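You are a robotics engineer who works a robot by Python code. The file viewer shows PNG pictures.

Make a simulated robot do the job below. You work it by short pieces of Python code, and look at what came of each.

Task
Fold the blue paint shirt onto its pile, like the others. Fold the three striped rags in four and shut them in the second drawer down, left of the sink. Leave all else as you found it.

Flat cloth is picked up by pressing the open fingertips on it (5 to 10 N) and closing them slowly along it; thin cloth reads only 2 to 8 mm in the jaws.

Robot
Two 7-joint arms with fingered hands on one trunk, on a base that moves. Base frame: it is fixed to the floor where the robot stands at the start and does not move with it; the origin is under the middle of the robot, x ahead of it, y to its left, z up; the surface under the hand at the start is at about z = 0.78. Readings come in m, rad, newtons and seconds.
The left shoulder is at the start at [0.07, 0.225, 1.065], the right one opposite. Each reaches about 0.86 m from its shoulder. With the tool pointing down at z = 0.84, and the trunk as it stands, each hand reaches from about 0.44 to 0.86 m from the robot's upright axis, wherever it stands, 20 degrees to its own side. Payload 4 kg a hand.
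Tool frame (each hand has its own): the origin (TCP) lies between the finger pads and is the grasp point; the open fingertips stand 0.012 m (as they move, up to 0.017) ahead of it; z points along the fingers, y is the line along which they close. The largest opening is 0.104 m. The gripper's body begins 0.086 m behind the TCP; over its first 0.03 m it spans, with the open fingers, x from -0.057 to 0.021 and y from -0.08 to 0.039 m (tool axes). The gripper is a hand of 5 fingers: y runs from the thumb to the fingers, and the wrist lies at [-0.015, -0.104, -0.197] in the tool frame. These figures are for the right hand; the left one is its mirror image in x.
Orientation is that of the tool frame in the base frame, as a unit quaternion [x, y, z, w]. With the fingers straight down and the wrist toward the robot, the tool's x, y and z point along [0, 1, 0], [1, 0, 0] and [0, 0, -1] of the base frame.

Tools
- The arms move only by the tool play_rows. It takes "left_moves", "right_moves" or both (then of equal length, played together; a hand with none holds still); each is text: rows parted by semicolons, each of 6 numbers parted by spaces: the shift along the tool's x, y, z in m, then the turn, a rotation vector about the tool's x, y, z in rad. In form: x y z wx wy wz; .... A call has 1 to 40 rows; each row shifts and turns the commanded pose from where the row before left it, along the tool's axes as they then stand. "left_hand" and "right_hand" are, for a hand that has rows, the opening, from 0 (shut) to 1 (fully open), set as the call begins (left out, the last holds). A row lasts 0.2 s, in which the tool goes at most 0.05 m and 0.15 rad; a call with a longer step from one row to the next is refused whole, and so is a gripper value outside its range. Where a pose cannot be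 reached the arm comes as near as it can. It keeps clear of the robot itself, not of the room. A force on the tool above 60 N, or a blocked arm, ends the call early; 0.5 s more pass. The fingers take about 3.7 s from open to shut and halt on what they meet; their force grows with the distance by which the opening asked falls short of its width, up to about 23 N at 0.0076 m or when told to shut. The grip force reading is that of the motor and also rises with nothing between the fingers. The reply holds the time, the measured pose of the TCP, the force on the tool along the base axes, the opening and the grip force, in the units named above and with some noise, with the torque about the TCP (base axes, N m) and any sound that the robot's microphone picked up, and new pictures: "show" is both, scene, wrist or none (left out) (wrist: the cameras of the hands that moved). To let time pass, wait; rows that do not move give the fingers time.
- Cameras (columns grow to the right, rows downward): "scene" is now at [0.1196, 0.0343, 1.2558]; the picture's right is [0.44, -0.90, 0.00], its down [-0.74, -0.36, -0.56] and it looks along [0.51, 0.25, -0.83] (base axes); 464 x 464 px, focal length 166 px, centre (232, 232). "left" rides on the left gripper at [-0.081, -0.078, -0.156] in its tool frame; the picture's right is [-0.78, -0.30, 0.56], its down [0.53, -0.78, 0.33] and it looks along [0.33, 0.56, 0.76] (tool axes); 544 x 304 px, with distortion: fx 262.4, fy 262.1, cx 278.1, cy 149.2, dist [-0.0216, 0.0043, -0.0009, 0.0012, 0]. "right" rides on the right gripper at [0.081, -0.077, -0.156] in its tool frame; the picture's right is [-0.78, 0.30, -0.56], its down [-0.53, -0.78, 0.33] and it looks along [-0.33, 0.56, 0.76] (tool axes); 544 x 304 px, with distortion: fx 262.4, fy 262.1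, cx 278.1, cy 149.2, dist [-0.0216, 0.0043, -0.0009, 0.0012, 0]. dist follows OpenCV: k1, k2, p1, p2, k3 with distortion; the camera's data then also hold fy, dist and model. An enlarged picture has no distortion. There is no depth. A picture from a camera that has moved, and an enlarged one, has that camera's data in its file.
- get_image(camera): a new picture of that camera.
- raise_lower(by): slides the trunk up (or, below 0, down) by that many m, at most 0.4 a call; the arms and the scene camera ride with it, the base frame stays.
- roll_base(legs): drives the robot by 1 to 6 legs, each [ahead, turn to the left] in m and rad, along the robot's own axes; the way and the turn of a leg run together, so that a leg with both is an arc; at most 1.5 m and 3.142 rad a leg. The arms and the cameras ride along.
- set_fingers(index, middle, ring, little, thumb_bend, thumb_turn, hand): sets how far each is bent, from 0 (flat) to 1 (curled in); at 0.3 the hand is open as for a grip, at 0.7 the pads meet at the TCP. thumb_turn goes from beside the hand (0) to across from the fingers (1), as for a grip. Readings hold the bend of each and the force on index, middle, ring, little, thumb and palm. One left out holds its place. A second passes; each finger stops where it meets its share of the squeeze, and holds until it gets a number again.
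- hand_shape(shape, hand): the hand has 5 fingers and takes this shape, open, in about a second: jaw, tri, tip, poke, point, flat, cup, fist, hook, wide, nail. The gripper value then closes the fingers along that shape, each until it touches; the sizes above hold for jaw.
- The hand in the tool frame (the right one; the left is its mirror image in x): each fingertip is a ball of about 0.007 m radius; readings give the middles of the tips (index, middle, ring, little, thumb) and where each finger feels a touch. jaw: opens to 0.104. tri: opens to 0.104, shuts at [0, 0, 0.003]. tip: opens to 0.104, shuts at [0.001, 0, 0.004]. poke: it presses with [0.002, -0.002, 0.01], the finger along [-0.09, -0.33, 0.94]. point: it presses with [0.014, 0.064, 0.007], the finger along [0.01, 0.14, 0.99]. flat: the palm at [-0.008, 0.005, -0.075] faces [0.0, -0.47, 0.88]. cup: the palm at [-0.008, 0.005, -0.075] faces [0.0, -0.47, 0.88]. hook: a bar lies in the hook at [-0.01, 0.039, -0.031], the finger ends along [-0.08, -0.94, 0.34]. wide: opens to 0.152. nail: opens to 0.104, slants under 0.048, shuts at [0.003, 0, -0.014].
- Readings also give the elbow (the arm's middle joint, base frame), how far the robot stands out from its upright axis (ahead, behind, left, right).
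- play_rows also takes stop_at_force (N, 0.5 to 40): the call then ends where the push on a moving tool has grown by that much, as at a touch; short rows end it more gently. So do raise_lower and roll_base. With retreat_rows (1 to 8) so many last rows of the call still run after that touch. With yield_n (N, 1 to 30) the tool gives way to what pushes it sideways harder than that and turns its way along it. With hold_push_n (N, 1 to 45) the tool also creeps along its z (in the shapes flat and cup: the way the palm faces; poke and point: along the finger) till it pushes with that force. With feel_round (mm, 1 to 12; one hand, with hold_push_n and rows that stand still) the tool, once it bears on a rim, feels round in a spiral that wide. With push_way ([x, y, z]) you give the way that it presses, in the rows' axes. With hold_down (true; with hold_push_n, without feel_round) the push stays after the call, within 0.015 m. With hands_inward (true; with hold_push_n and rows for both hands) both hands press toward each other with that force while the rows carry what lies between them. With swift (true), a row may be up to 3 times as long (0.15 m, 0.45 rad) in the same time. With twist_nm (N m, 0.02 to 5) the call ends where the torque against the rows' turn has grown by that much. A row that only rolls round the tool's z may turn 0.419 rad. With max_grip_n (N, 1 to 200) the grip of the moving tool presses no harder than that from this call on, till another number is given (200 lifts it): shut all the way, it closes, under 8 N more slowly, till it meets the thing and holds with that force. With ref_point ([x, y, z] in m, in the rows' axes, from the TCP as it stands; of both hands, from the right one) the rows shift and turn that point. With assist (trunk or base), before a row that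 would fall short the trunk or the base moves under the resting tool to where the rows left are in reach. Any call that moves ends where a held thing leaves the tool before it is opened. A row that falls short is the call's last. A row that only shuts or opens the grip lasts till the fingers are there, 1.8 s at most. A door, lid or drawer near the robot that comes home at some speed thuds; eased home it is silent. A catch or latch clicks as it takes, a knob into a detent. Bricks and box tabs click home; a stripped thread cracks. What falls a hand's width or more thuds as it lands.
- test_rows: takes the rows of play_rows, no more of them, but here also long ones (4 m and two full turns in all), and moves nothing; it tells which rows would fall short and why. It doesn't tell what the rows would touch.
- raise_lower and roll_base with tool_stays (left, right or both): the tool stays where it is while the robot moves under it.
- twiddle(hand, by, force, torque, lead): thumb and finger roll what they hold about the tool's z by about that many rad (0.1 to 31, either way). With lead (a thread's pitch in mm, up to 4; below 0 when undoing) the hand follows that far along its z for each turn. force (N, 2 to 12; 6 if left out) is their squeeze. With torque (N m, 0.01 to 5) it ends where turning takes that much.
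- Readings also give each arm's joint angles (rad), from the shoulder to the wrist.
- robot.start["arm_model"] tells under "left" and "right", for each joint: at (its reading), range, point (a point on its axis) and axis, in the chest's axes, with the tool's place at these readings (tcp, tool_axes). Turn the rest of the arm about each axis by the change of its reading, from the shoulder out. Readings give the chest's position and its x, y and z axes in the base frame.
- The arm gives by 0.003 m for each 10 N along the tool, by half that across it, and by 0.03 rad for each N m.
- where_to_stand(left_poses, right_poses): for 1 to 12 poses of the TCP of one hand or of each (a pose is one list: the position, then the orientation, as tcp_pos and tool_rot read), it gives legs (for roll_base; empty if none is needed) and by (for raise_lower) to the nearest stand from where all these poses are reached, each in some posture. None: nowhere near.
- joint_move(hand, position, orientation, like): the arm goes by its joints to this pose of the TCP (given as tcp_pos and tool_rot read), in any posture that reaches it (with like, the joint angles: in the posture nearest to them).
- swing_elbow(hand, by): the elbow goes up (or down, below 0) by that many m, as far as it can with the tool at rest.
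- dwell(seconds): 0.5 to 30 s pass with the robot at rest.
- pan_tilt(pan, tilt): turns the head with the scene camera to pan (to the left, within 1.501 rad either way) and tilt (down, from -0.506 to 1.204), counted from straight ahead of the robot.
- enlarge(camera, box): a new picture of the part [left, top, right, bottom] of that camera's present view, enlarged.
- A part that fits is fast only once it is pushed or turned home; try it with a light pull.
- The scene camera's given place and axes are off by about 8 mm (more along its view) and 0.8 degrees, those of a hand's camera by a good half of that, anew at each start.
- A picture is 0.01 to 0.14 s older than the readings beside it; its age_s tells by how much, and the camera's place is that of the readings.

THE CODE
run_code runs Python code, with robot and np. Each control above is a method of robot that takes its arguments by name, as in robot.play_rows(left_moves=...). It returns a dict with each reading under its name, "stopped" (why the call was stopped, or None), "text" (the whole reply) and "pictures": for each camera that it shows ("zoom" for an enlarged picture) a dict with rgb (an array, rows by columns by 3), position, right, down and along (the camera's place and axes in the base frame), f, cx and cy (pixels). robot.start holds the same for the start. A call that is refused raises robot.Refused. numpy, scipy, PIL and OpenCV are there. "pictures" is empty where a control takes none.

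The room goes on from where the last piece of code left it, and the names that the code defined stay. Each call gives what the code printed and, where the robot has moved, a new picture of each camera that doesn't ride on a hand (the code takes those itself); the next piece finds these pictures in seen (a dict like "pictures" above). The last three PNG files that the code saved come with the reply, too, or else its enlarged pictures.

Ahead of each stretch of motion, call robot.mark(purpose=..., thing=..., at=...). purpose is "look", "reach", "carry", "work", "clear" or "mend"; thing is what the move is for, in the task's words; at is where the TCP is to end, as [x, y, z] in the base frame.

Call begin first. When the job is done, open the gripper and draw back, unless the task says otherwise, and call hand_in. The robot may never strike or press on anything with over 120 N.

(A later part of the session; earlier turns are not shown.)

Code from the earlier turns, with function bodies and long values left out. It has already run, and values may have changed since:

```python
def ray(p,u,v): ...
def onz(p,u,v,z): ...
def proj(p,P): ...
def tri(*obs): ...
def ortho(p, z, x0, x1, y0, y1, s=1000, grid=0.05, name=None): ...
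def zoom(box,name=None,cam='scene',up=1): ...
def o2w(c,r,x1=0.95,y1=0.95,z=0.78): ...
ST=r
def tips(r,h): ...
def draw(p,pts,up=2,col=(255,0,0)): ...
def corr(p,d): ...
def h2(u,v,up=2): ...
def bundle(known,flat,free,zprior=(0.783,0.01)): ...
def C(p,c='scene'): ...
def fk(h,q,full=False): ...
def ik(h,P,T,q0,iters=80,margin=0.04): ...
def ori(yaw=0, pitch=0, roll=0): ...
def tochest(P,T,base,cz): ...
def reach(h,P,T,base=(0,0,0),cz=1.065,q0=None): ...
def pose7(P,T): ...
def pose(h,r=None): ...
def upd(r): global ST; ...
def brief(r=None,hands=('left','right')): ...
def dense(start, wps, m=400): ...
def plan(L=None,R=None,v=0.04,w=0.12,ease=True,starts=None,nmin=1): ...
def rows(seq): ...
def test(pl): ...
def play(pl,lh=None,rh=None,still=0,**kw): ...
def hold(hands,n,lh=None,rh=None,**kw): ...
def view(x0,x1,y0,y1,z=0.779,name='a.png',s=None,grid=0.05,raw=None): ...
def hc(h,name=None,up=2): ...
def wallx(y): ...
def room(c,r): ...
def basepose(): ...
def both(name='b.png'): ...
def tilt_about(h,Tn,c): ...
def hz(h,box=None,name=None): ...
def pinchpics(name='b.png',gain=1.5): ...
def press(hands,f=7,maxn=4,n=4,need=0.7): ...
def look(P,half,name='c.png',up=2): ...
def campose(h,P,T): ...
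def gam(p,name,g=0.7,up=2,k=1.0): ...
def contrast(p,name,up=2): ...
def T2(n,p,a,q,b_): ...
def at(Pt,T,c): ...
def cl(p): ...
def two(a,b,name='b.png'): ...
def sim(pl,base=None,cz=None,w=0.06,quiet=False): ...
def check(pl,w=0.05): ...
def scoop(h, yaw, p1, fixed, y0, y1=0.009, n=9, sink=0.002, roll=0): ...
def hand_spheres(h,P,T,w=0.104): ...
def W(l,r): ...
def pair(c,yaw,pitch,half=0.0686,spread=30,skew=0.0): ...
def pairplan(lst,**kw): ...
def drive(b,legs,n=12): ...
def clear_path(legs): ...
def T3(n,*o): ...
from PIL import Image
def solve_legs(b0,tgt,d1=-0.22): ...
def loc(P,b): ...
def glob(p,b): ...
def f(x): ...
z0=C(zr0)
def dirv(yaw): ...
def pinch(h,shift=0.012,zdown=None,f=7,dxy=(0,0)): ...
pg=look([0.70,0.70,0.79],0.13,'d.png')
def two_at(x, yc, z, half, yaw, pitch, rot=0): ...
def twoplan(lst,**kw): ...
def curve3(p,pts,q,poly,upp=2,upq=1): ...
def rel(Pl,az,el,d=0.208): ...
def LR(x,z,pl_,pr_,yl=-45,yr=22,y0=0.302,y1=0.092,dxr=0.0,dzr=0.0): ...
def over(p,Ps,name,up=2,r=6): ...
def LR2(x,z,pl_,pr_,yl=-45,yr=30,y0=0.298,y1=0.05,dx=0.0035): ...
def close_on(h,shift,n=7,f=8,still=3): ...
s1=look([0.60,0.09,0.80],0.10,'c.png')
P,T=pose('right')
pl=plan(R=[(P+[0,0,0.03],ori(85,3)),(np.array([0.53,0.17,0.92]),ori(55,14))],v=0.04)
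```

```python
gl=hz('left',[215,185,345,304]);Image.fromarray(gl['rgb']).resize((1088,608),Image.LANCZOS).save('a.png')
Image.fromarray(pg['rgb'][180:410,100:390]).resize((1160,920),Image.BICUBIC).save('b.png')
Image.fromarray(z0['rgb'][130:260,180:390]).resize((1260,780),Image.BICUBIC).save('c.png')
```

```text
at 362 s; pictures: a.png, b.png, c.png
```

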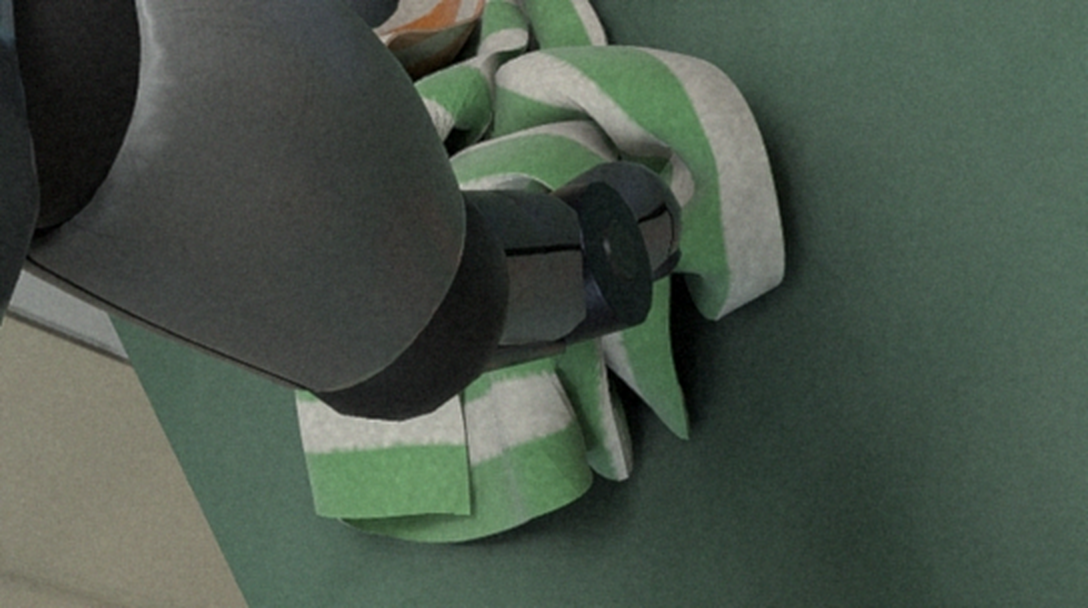

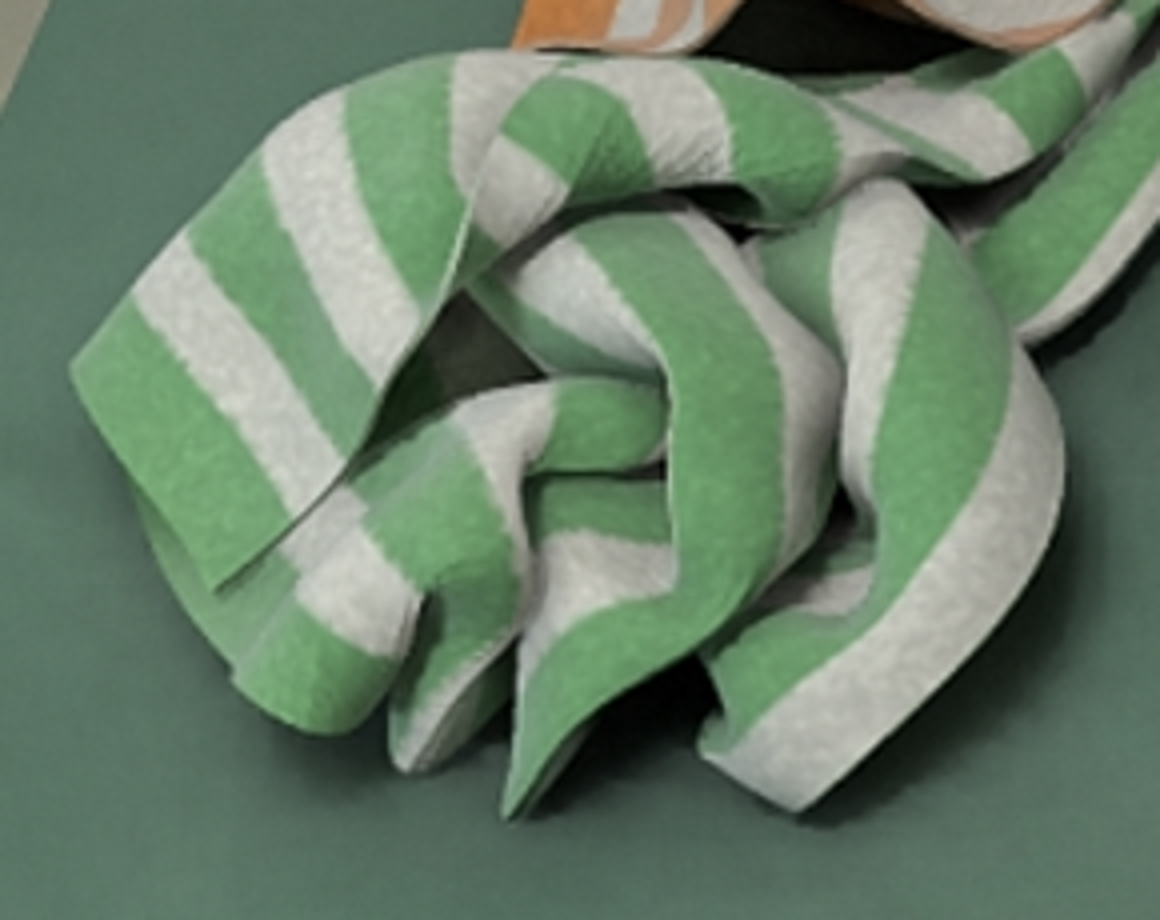

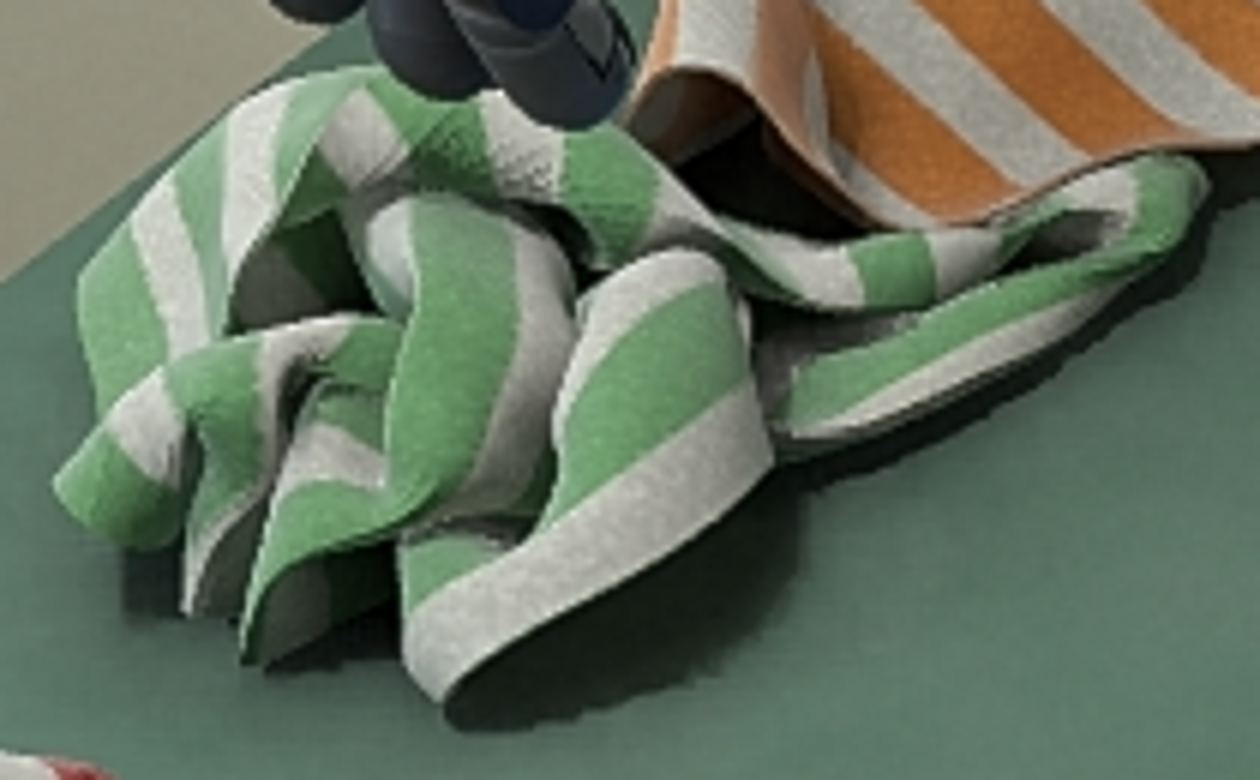

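```python
def pgc(u,v): return (200+u/2,360+v/2)
def z0c(u,v): return (360+u/3,260+v/3)
T3('corner',(pg,pgc(800,810)),(z0,z0c(445,702)),(gl,(783,280)))
T3('w/g',(pg,pgc(702,750)),(z0,z0c(405,630)),(gl,(718,320)))
T3('g/w',(pg,pgc(698,655)),(z0,z0c(398,540)))
T3('g tip',(pg,pgc(510,822)),(z0,z0c(245,665)),(gl,(688,438)))
T3('G1',(pg,pgc(215,590)),(gl,(470,515)))
E=curve3(pg,[pgc(880,735),pgc(960,650),pgc(1040,550),pgc(1062,450)],z0,[np.array(z0c(*x))/2 for x in [(445,702),(490,660),(560,620),(640,570),(720,510),(775,460),(760,400)]])
E=curve3(pg,[pgc(780,710),pgc(870,630),pgc(950,520),pgc(1005,400)],z0,[np.array(z0c(*x))/2 for x in [(405,620),(460,575),(545,525),(620,470),(700,415),(750,370)]])
ortho(pg,0.795,0.55,0.75,0.56,0.78,s=4000,grid=0.02,name='a.png');None
```

```text
corner [0.6037 0.6321 0.7845] [0.0015, 0.0013, 0.0027]
w/g [0.6125 0.6484 0.7857] [0.002, 0.0009, 0.0012]
g/w [0.6167 0.6465 0.8006] [0.0007, 0.0007]
g tip [0.6004 0.6731 0.7815] [0.002, 0.0018, 0.0036]
G1 [0.6152 0.7126 0.8104] [0.0013, 0.0013]
(640.0, 727.5) [0.611  0.6216 0.7914] 0.0 [265. 238.]
(680.0, 685.0) [0.6235 0.6125 0.7958] 0.0 [279. 230.]
(720.0, 635.0) [0.6383 0.6038 0.801 ] 0.0 [294. 220.]
(731.0, 585.0) [0.6583 0.6064 0.7987] 0.0 [304. 211.]
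(590.0, 715.0) [0.6092 0.6336 0.7982] 0.0001 [252. 230.]
(635.0, 675.0) [0.6182 0.6214 0.8062] 0.0001 [265. 221.]
(675.0, 620.0) [0.6355 0.6138 0.8102] 0.0 [281. 210.]
(702.5, 560.0) [0.6578 0.612  0.81  ] 0.0 [296. 199.]
at 362 s; pictures: a.png
```

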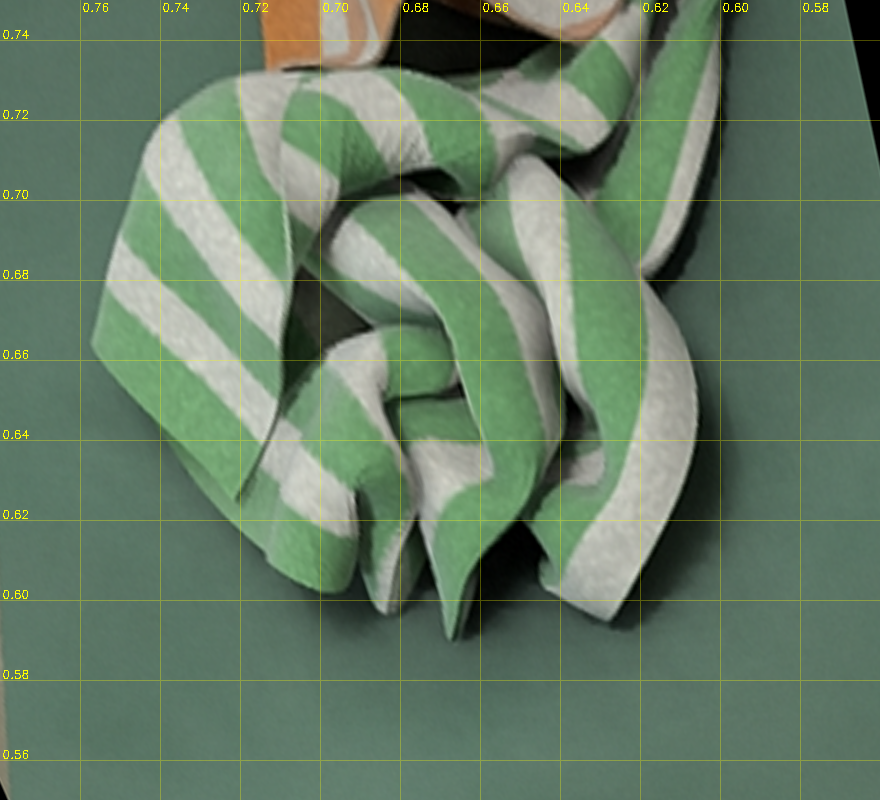

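```python
E=curve3(pg,[pgc(345,465),pgc(382,392),pgc(425,320),pgc(470,200)],z0,[np.array(z0c(*x))/2 for x in [(205,380),(225,335),(232,280),(275,215),(320,145),(360,90)]])
T3('roll',(pg,pgc(70,368)),(z0,z0c(80,290)),(gl,(316,514)))
T3('g/w roll',(pg,pgc(135,292)),(z0,z0c(130,215)),(gl,(305,455)))
T3('g/w edge',(pg,pgc(292,522)),(gl,(466,445)))
T3('lower tip',(pg,pgc(232,680)),(z0,z0c(55,480)))
T3('lower w',(pg,pgc(296,590)),(z0,z0c(105,420)))
T3('lower w2',(pg,pgc(362,520)),(z0,z0c(165,370)))
T3('lower w3',(pg,pgc(455,410)),(z0,z0c(262,335)))
T3('lower w4',(pg,pgc(552,382)),(z0,z0c(355,320)))
```

```text
(372.5, 592.5) [0.6426 0.7054 0.8033] 0.0 [216. 190.]
(391.0, 556.0) [0.6441 0.6953 0.819 ] 0.0 [219. 177.]
(412.5, 520.0) [0.6506 0.6886 0.8277] 0.0 [225. 167.]
(435.0, 460.0) [0.6652 0.6841 0.837 ] 0.0 [235. 152.]
roll [0.6599 0.752  0.7994] [0.0015, 0.0043, 0.0046]
g/w roll [0.6663 0.7413 0.8107] [0.001, 0.0024, 0.0028]
g/w edge [0.6238 0.7028 0.8157] [0.001, 0.001]
lower tip [0.6059 0.7097 0.8003] [0.0001, 0.0001]
lower w [0.6144 0.7009 0.8096] [0.0009, 0.0009]
lower w2 [0.6226 0.692  0.8164] [0.0007, 0.0007]
lower w3 [0.6414 0.6863 0.8157] [0.0026, 0.0026]
lower w4 [0.6489 0.6738 0.8164] [0.001, 0.001]
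at 362 s; pictures: none, as the robot has not moved
```

```python
cth=[0,-0.034,0.003];Tq=ori(-18,48)
pl=plan(L=[at([0.565,0.72,0.865],ori(-22,34),cth),at([0.595,0.752,0.812],Tq,cth),at([0.608,0.748,0.797],Tq,cth)],v=0.03,w=0.09)
if check(pl,w=W(0.052,0.04)):
    robot.mark(purpose='reach',thing='green striped rag',at=[0.652,0.721,0.805])
    play(pl,lh=0.5);brief(hands=('left',));print(np.round(tips(ST,'left'),4))
    gl2=hz('left',[230,110,400,270]);Image.fromarray(gl2['rgb']).resize((1088,608),Image.LANCZOS).save('a.png')
    g2=look([0.64,0.72,0.80],0.09,'c.png')
```

```text
left err 0.0003 at 4/9 {'wall': (0.294, 9, 1), 'shelf': (0.233, 0, 4), 'tips': (0.007, 9, 3), 'table': (0.027, 9, 8)} q end [ 0.4   1.01 -0.84  1.4   0.68  0.35  0.37]
hands apart 0.372 at row 0 (4,4)
9 rows: ['every row is in reach']
t 364.0 stopped: None | base [0.0427, 0.3431, 0.1] chest [0.0381, 0.3468, 1.1781]
  left [0.6276 0.7416 0.8249] z [ 0.71 -0.23 -0.67] y [ 0.63 -0.21  0.74] F [-1.6, 0.6, 1.8] w 0.0511 g 0.2 ff [0.0, 0.0, 0.0, 0.0, 0.1, 0.1] q [ 0.35  0.98 -0.75  1.4   0.55  0.32  0.46] elb [0.141, 0.851, 1.0]
  >> ["left joints allow a turn about the tool's z of: [4.538, -1.222]", 'stops so far: 1']
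[[0.6498 0.7282 0.8469]
 [0.6547 0.744  0.8473]
 [0.6576 0.761  0.8511]
 [0.6544 0.7769 0.859 ]
 [0.6081 0.7482 0.7979]]
at 364 s; pictures: scene, a.png, c.png
```

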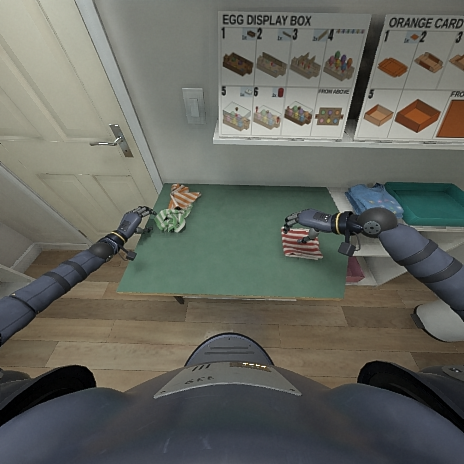

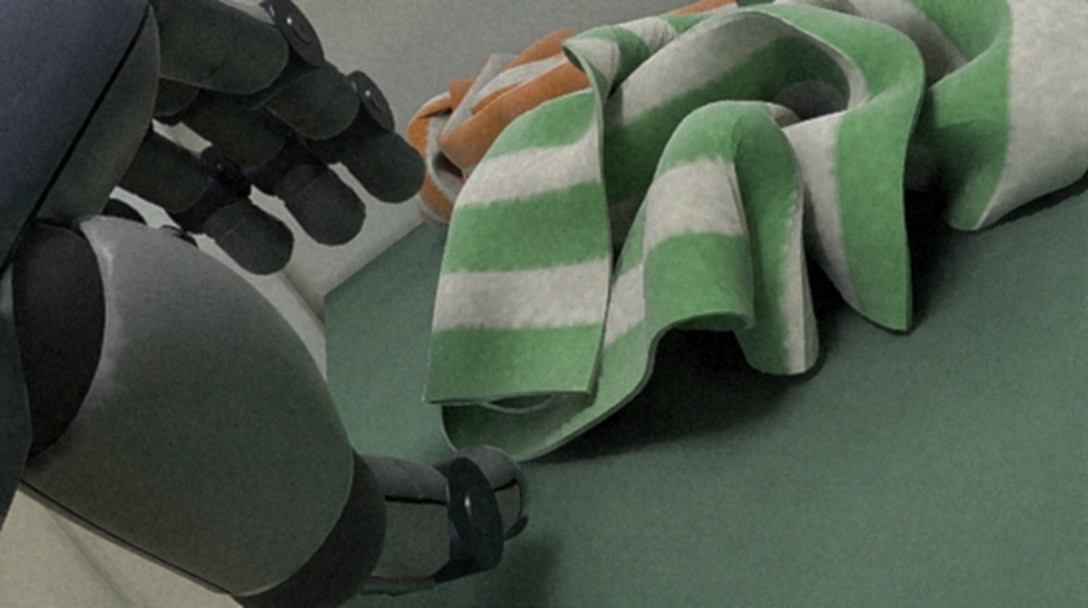

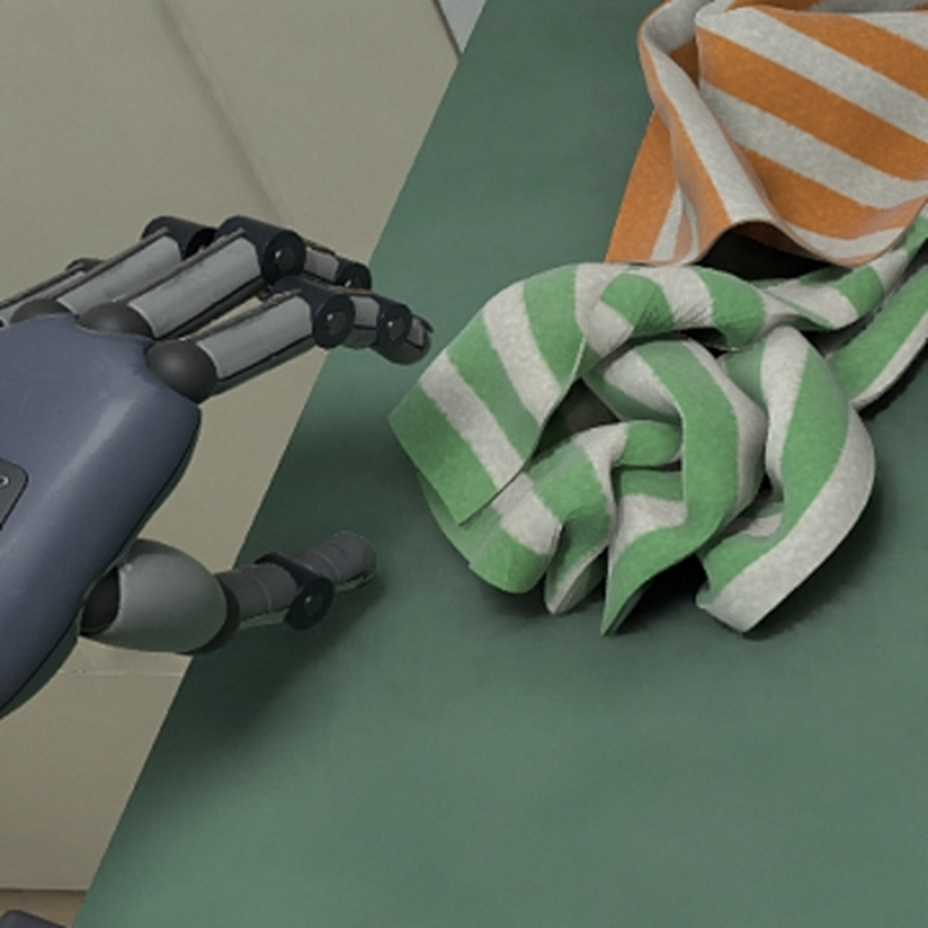

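```python
G1=T3('G1',(g2,(460,523)),(gl2,(590,392)),(gl,(470,515)))
T3('roll',(g2,(388,420)),(gl2,(425,402)),(gl,(316,514)))
T3('g/w edge',(g2,(497,490)),(gl2,(603,322)),(gl,(466,445)))
T3('w/g edge',(g2,(525,463)),(gl2,(611,260)))
T3('g/w edge2',(g2,(543,425)),(gl2,(603,180)))
T3('lower kink',(g2,(470,567)),(gl2,(657,335)))
E=curve3(g2,[(455,550),(440,528),(425,495)],gl2,[np.array(x)/2 for x in [(657,335),(645,385),(600,422),(560,447),(520,460),(460,450),(443,410)]])
print('thumb px',proj(gl2,tips(ST,'left')[4])*2, proj(g2,tips(ST,'left')[4])*2)
z_=hz('left',[275,190,335,230]);Image.fromarray(z_['rgb']).resize((1088,608),Image.LANCZOS).save('a.png')
```

```text
G1 [0.6287 0.7219 0.794 ] [0.0021, 0.0012, 0.0025]
roll [0.6605 0.7524 0.8013] [0.0027, 0.0013, 0.0034]
g/w edge [0.6373 0.7117 0.8001] [0.0022, 0.0016, 0.0028]
w/g edge [0.6403 0.7039 0.8076] [0.0012, 0.0012]
g/w edge2 [0.6443 0.6957 0.8205] [0.0011, 0.0011]
lower kink [0.6031 0.7078 0.8051] [0.0012, 0.0012]
(455, 550) [0.6157 0.7193 0.7946] 0.0 [312. 202.]
(440, 528) [0.6272 0.7297 0.7895] 0.0 [289. 218.]
(425, 495) [0.6425 0.7414 0.7853] 0.0 [263. 229.]
thumb px [[480.9356 507.0288]] [[343.1564 555.6963]]
at 364 s; pictures: a.png
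```

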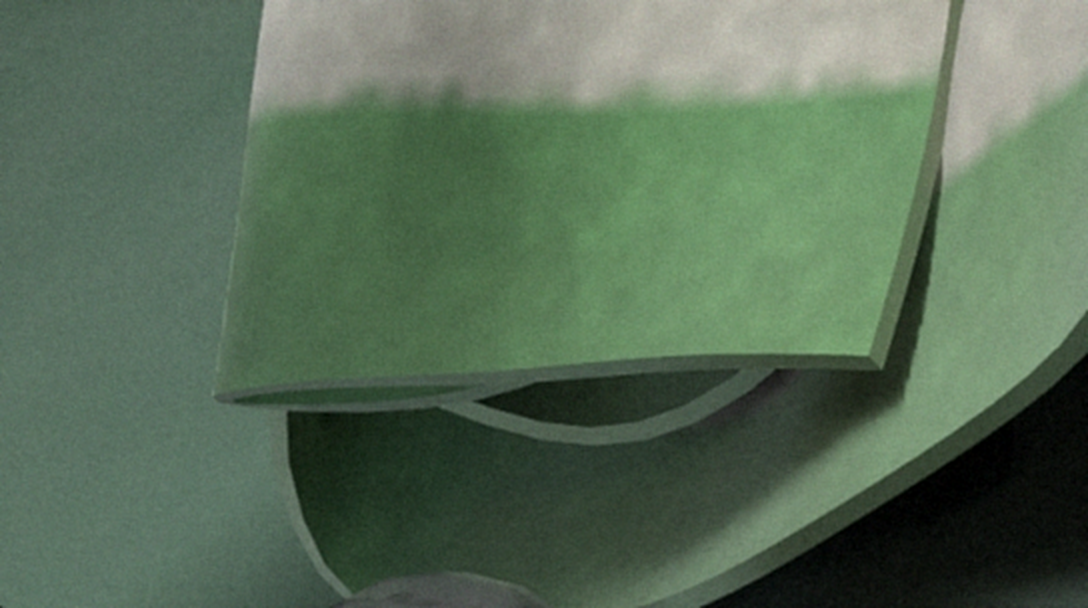

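```python
pl=plan(L=[at([0.622,0.744,0.7915],Tq,cth),at([0.645,0.733,0.7915],Tq,cth),at([0.658,0.724,0.794],Tq,cth)],v=0.012,w=0.09)
if check(pl,w=W(0.052,0.04)):
    play(pl);brief(hands=('left',))
    gl2=hz('left',[230,110,400,270]);Image.fromarray(gl2['rgb']).resize((1088,608),Image.LANCZOS).save('a.png')
    g2=look([0.65,0.72,0.80],0.09,'c.png')
```

```text
left err 0.0003 at 6/7 {'wall': (0.246, 7, 1), 'shelf': (0.306, 7, 4), 'tips': (0.002, 5, 3), 'table': (0.021, 2, 8)} q end [ 0.53  0.86 -0.86  1.26  0.49  0.29  0.51]
hands apart 0.462 at row 7 (12,4)
7 rows: ['every row is in reach']
t 365.6 stopped: None | base [0.0427, 0.3431, 0.1] chest [0.0379, 0.3468, 1.1781]
  left [0.677  0.7181 0.8204] z [ 0.71 -0.23 -0.67] y [ 0.64 -0.21  0.74] F [-2.1, -0.4, 1.1] w 0.0511 g 0.1 ff [0.0, 0.1, 0.1, 0.0, 0.1, 0.0] q [ 0.52  0.86 -0.86  1.26  0.48  0.3   0.51] elb [0.188, 0.828, 0.988]
  >> ["left joints allow a turn about the tool's z of: [4.538, -1.047]", 'stops so far: 1']
at 366 s; pictures: scene, a.png, c.png
```

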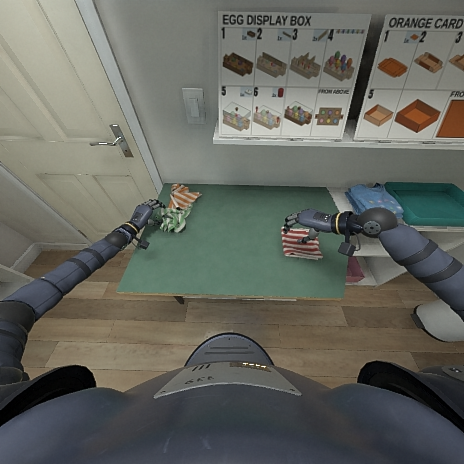

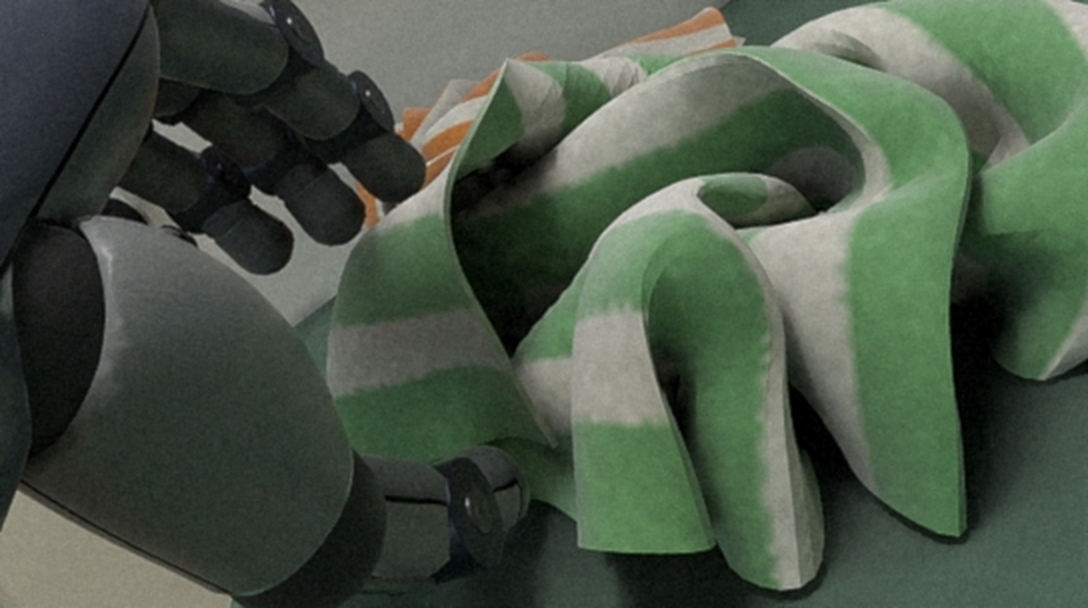

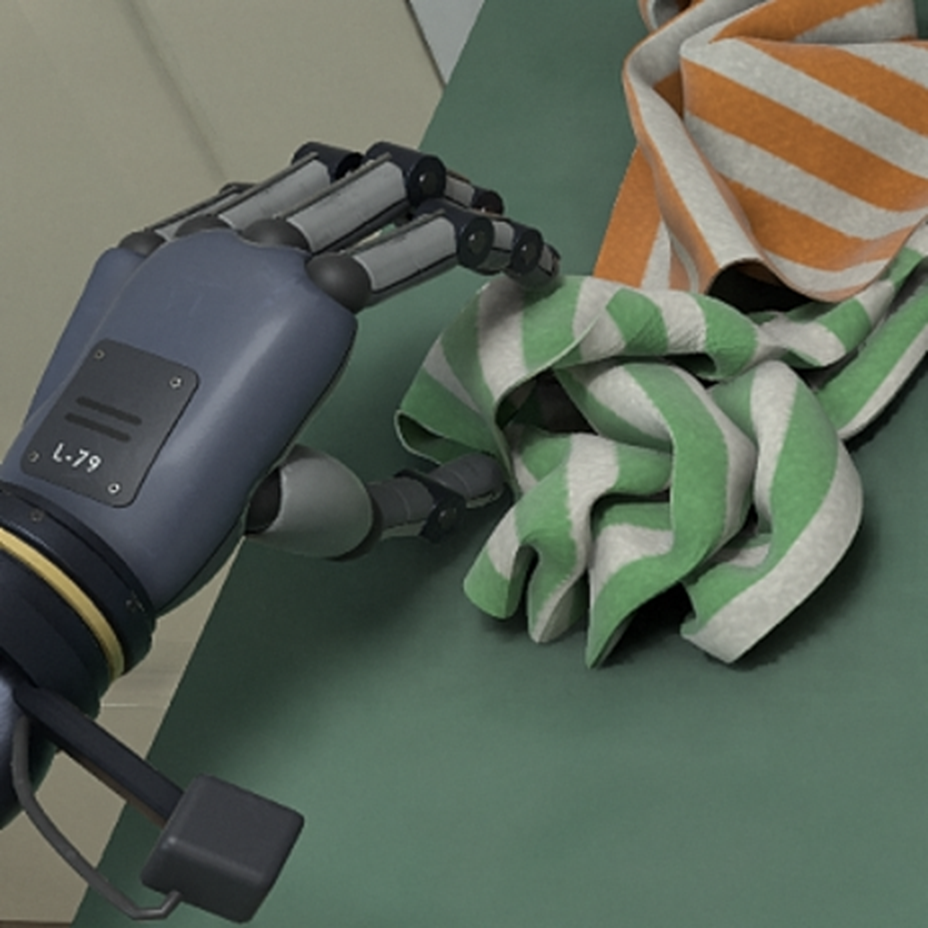

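```python
th=tips(ST,'left')[4]
play(plan(L=[at(th+[0.002,-0.002,0],ori(-18,28),cth)],w=0.1))
pl=scoop('left',-18,18,'thumb',0.034,y1=0.006,n=9,sink=-0.002)
play(pl,lh=0,still=2);brief(hands=('left',));print(ST['left_fingertips'],ST['left_bend'])
gl2=hz('left',[230,110,400,270]);Image.fromarray(gl2['rgb']).resize((1088,608),Image.LANCZOS).save('a.png')
g2=look([0.65,0.72,0.80],0.09,'c.png')
```

```text
t 369.6 stopped: None | base [0.0427, 0.3431, 0.1] chest [0.038, 0.3467, 1.178]
  left [0.6646 0.721  0.8008] z [ 0.29 -0.09 -0.95] y [ 0.9 -0.3  0.3] F [1.6, -1.0, 2.6] w 0.0 g 23.1 ff [0.0, 0.0, 0.1, 0.1, 0.0, 0.0] q [ 1.4   0.92 -2.04  1.34  0.66 -0.02  0.95] elb [0.27, 0.849, 1.133]
  >> ["left joints allow a turn about the tool's z of: [1.396, -3.142]", 'stops so far: 1']
[[-0.006, 0.0067, 0.0053], [0.0082, 0.0027, 0.0059], [0.0282, 0.0004, 0.0], [0.0422, 0.0026, -0.0116], [-0.0015, -0.0091, 0.0038]] [0.67, 0.7, 0.72, 0.72, 0.7, 1.0]
at 370 s; pictures: scene, a.png, c.png
```

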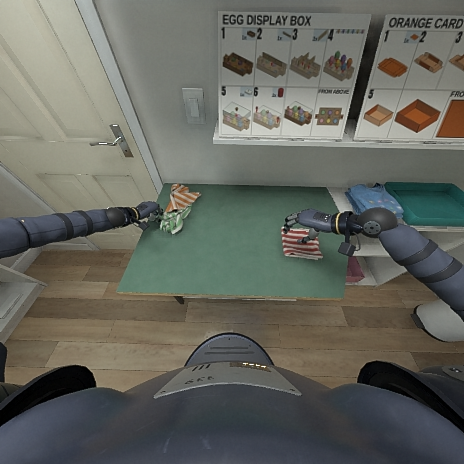

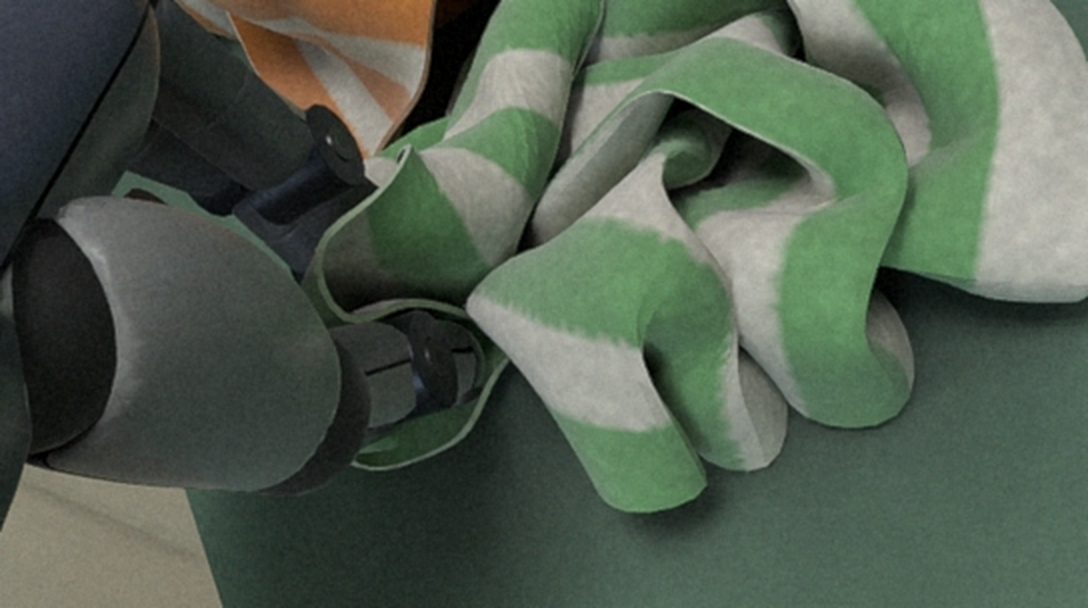

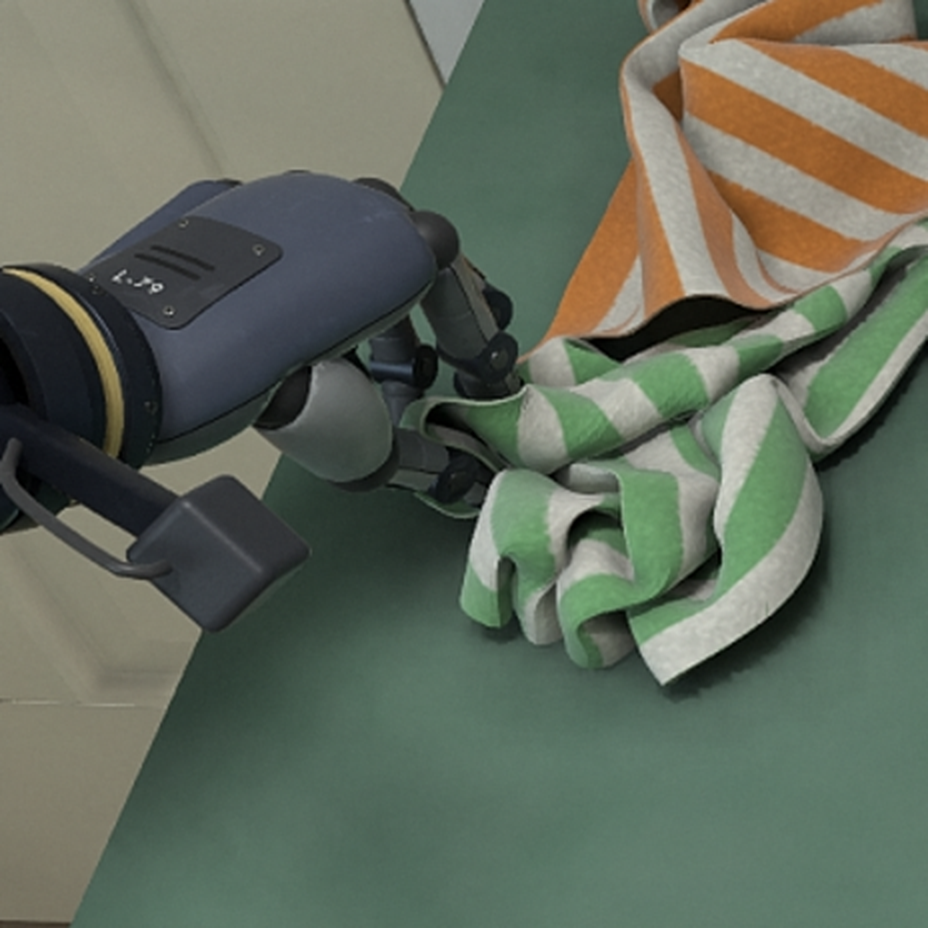

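```python
P,T=pose('left')
pl=plan(L=[(P+[-0.015,-0.01,0.07],ori(-20,20)),(np.array([0.61,0.64,1.0]),ori(-25,28)),(np.array([0.58,0.54,1.14]),ori(-28,40))],v=0.035)
if check(pl,w=W(0.0,0.04)):
    robot.mark(purpose='carry',thing='green striped rag',at=[0.58,0.54,1.14])
    play(pl,still=4);brief(hands=('left',))
    s1=look([0.58,0.54,0.96],0.22,'c.png');a,b=both()
```

```text
left err 0.0003 at 11/13 {'wall': (0.252, 0, 5), 'shelf': (0.172, 13, 5), 'tips': (0.005, 0, 3), 'table': (0.043, 0, 8)} q end [ 1.99  1.15 -1.89  2.19  0.61 -0.46  1.19]
hands apart 0.355 at row 13 (0,6)
13 rows: ['every row is in reach']
t 373.2 stopped: None | base [0.0427, 0.3431, 0.1] chest [0.038, 0.3468, 1.178]
  left [0.58   0.541  1.1404] z [ 0.57 -0.3  -0.77] y [ 0.68 -0.36  0.64] F [-0.3, 1.7, -2.3] w 0.0 g 23.3 ff [0.0, 0.0, 0.0, 0.0, 0.0, 0.0] q [ 2.01  1.15 -1.91  2.19  0.61 -0.45  1.2 ] elb [0.198, 0.883, 1.236]
  >> ["left joints allow a turn about the tool's z of: [0.524, -2.269]", 'stops so far: 1']
at 373 s; pictures: scene, c.png, b.png
```

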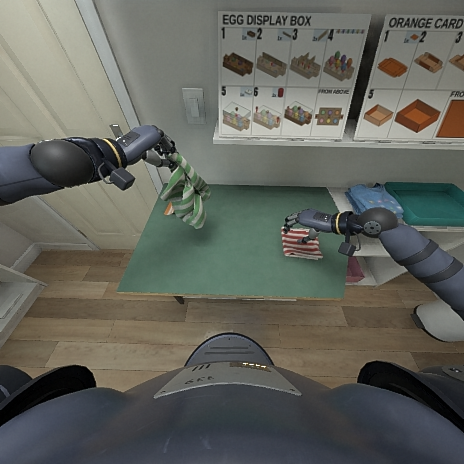

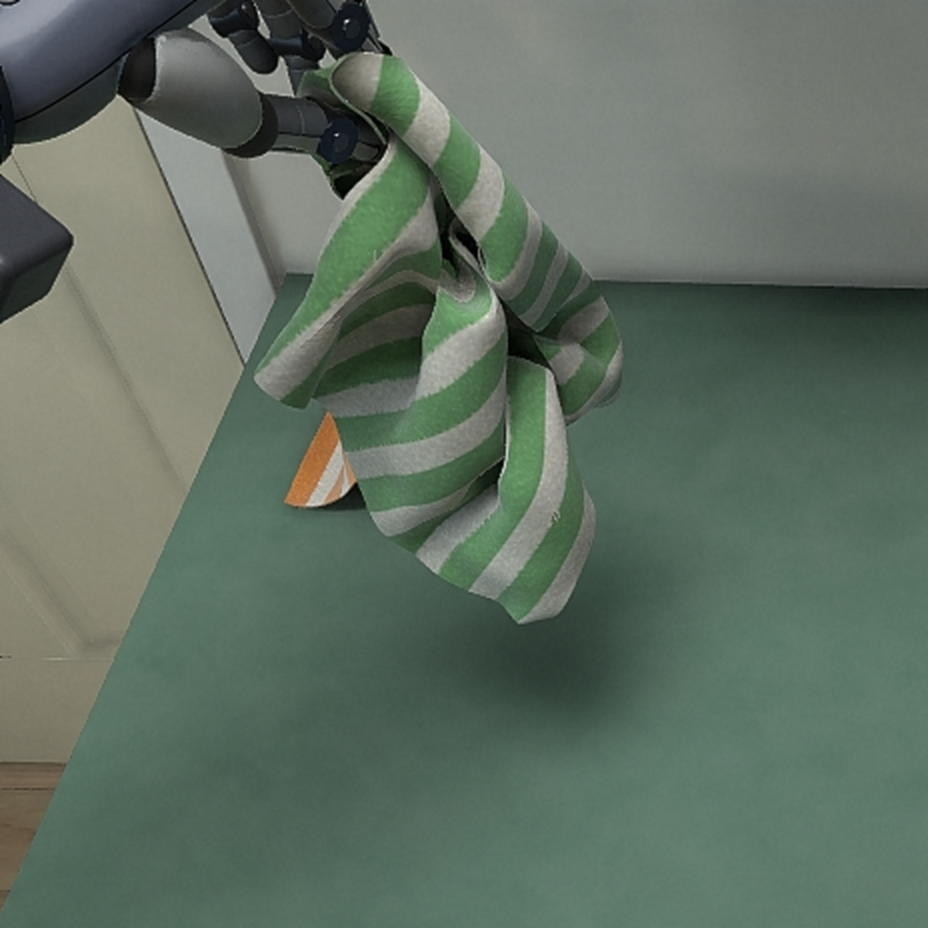

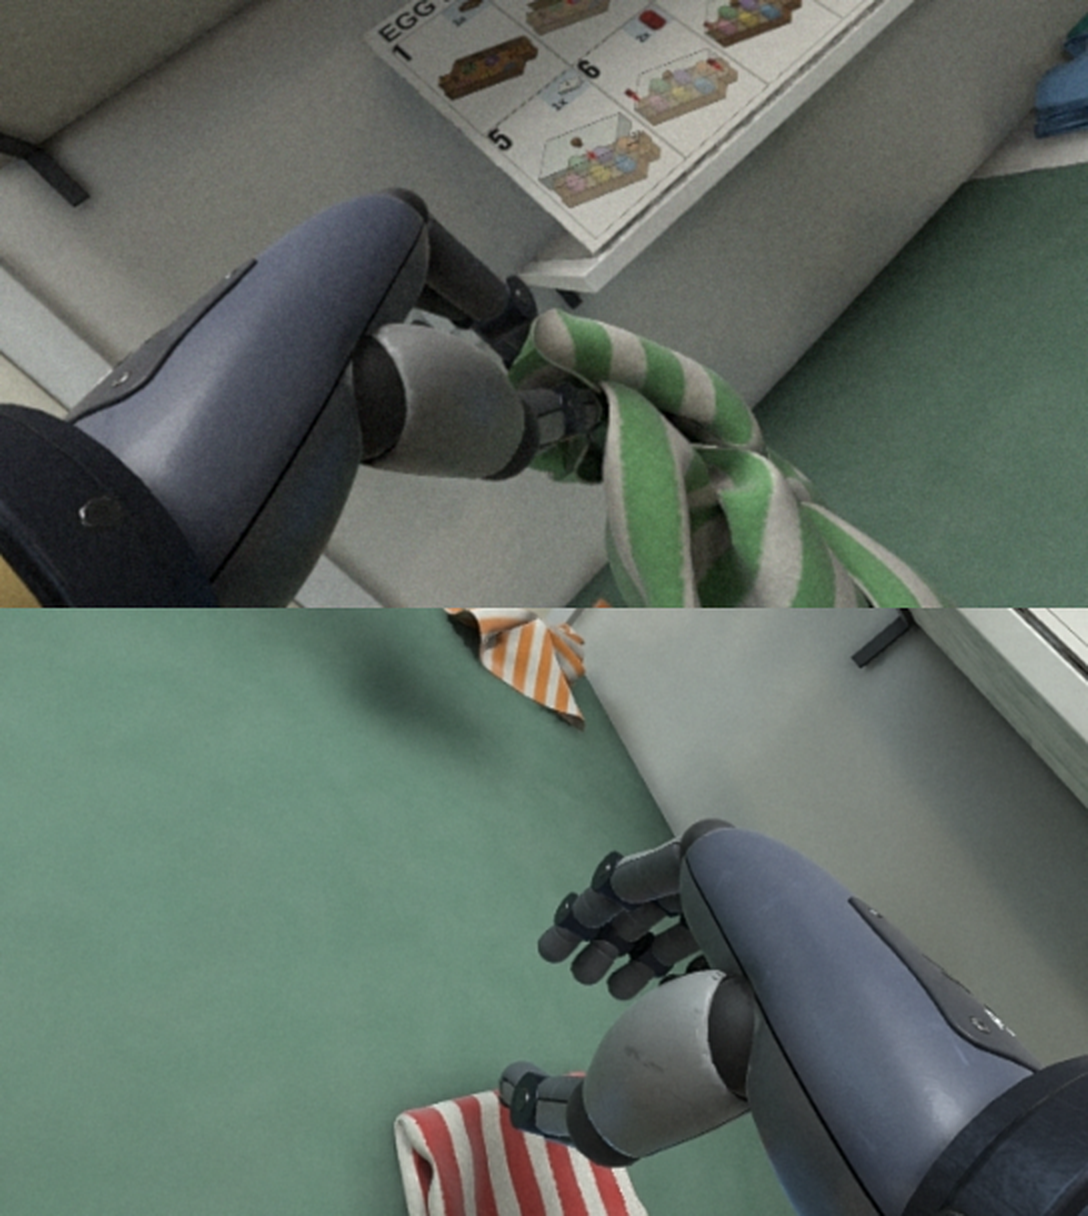

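```python
s1=look([0.58,0.53,0.97],0.14,'c.png');s2=look([0.58,0.53,1.08],0.08,'a.png')
a=hz('left',[230,130,480,304],'b.png')
```

```text
at 375 s; pictures: c.png, a.png, b.png
```

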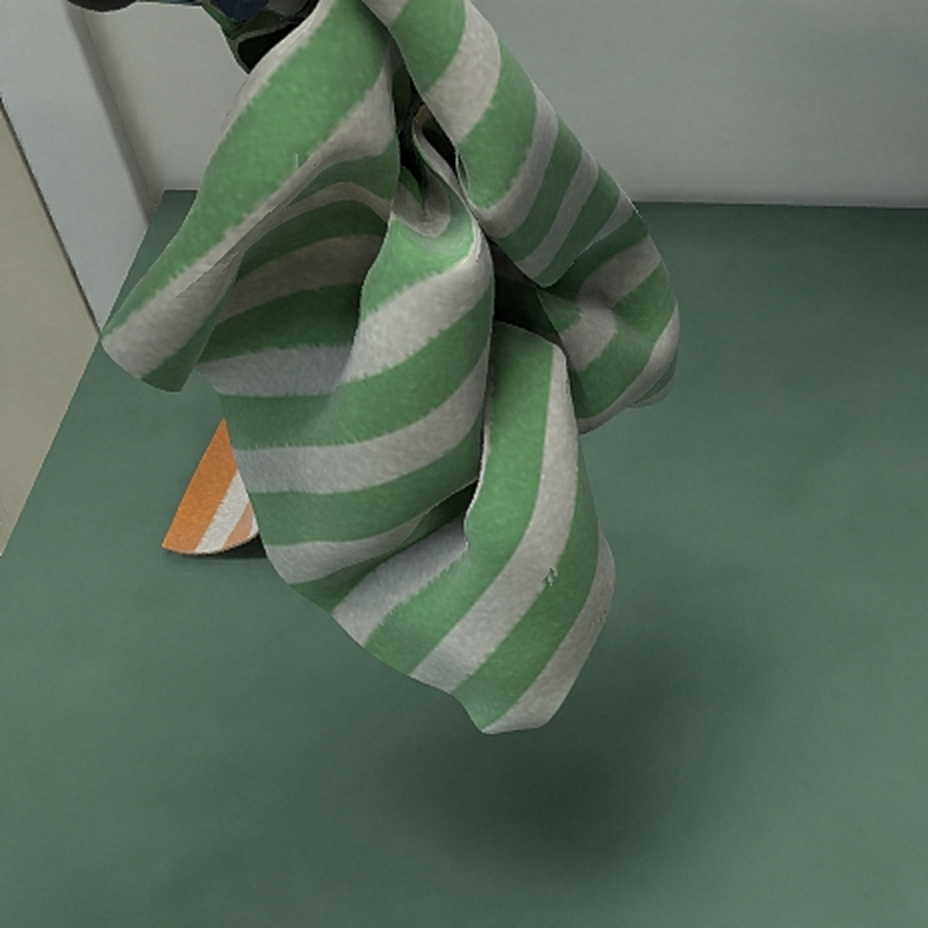

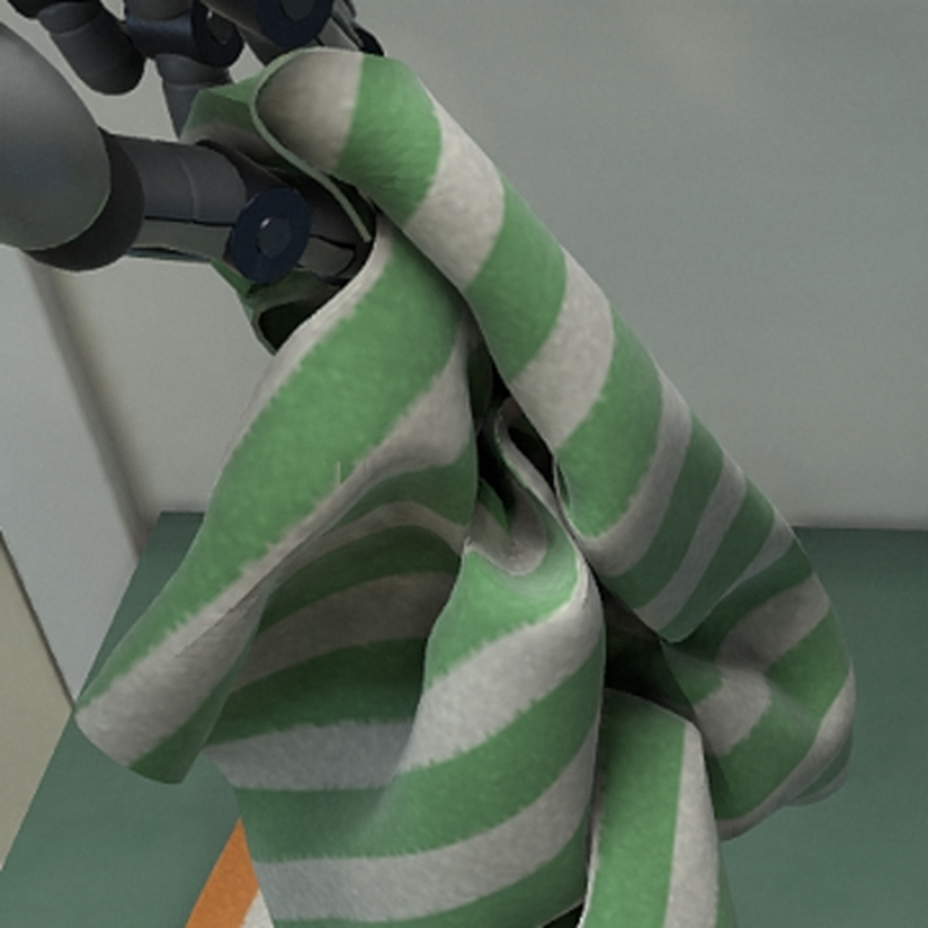

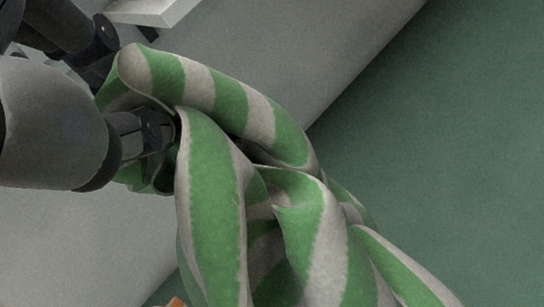

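```python
for x in (0.55,0.58,0.61,0.64):
    p=s1;u,v=h2(545,727);X0=onz(p,u,v,0.9);d=X0-p['position'];print(x,np.round(p['position']+d*(x-p['position'][0])/d[0],3))
pl=plan(R=[(np.array([0.55,0.27,0.92]),ori(25,8,40)),(np.array([0.57,0.38,0.915]),ori(0,0,80))],v=0.04,w=0.13)
if check(pl,w=W(0.0,0.052)):
    robot.mark(purpose='reach',thing='green striped rag',at=[0.58,0.50,0.91])
    play(pl,rh=0.5);brief(hands=('right',))
    s1=look([0.58,0.50,0.93],0.11,'c.png');b=hc('right','b.png')
```

```text
0.55 [0.55  0.514 0.885]
0.58 [0.58  0.526 0.845]
0.61 [0.61  0.539 0.806]
0.64 [0.64  0.551 0.766]
right err 0.0002 at 12/14 {'wall': (0.354, 14, 4), 'shelf': (0.199, 5, 7), 'tips': (0.087, 14, 2), 'table': (0.086, 14, 15)} q end [ 0.17  0.39 -0.43  1.84  1.15 -0.5   0.77]
hands apart 0.249 at row 14 (3,0)
14 rows: ['every row is in reach']
t 377.8 stopped: None | base [0.0427, 0.3431, 0.1] chest [0.038, 0.347, 1.178]
  right [0.5702 0.38   0.9142] z [ 0.    0.98 -0.18] y [ 1. -0. -0.] F [-0.9, -1.5, -1.8] w 0.0506 g 0.1 ff [0.1, 0.1, 0.0, 0.1, 0.0, 0.0] q [ 0.17  0.39 -0.42  1.84  1.14 -0.5   0.78] elb [0.208, 0.019, 0.877]
  >> ["right joints allow a turn about the tool's z of: [2.618, 0.0]", 'stops so far: 1']
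at 378 s; pictures: scene, c.png, b.png
```

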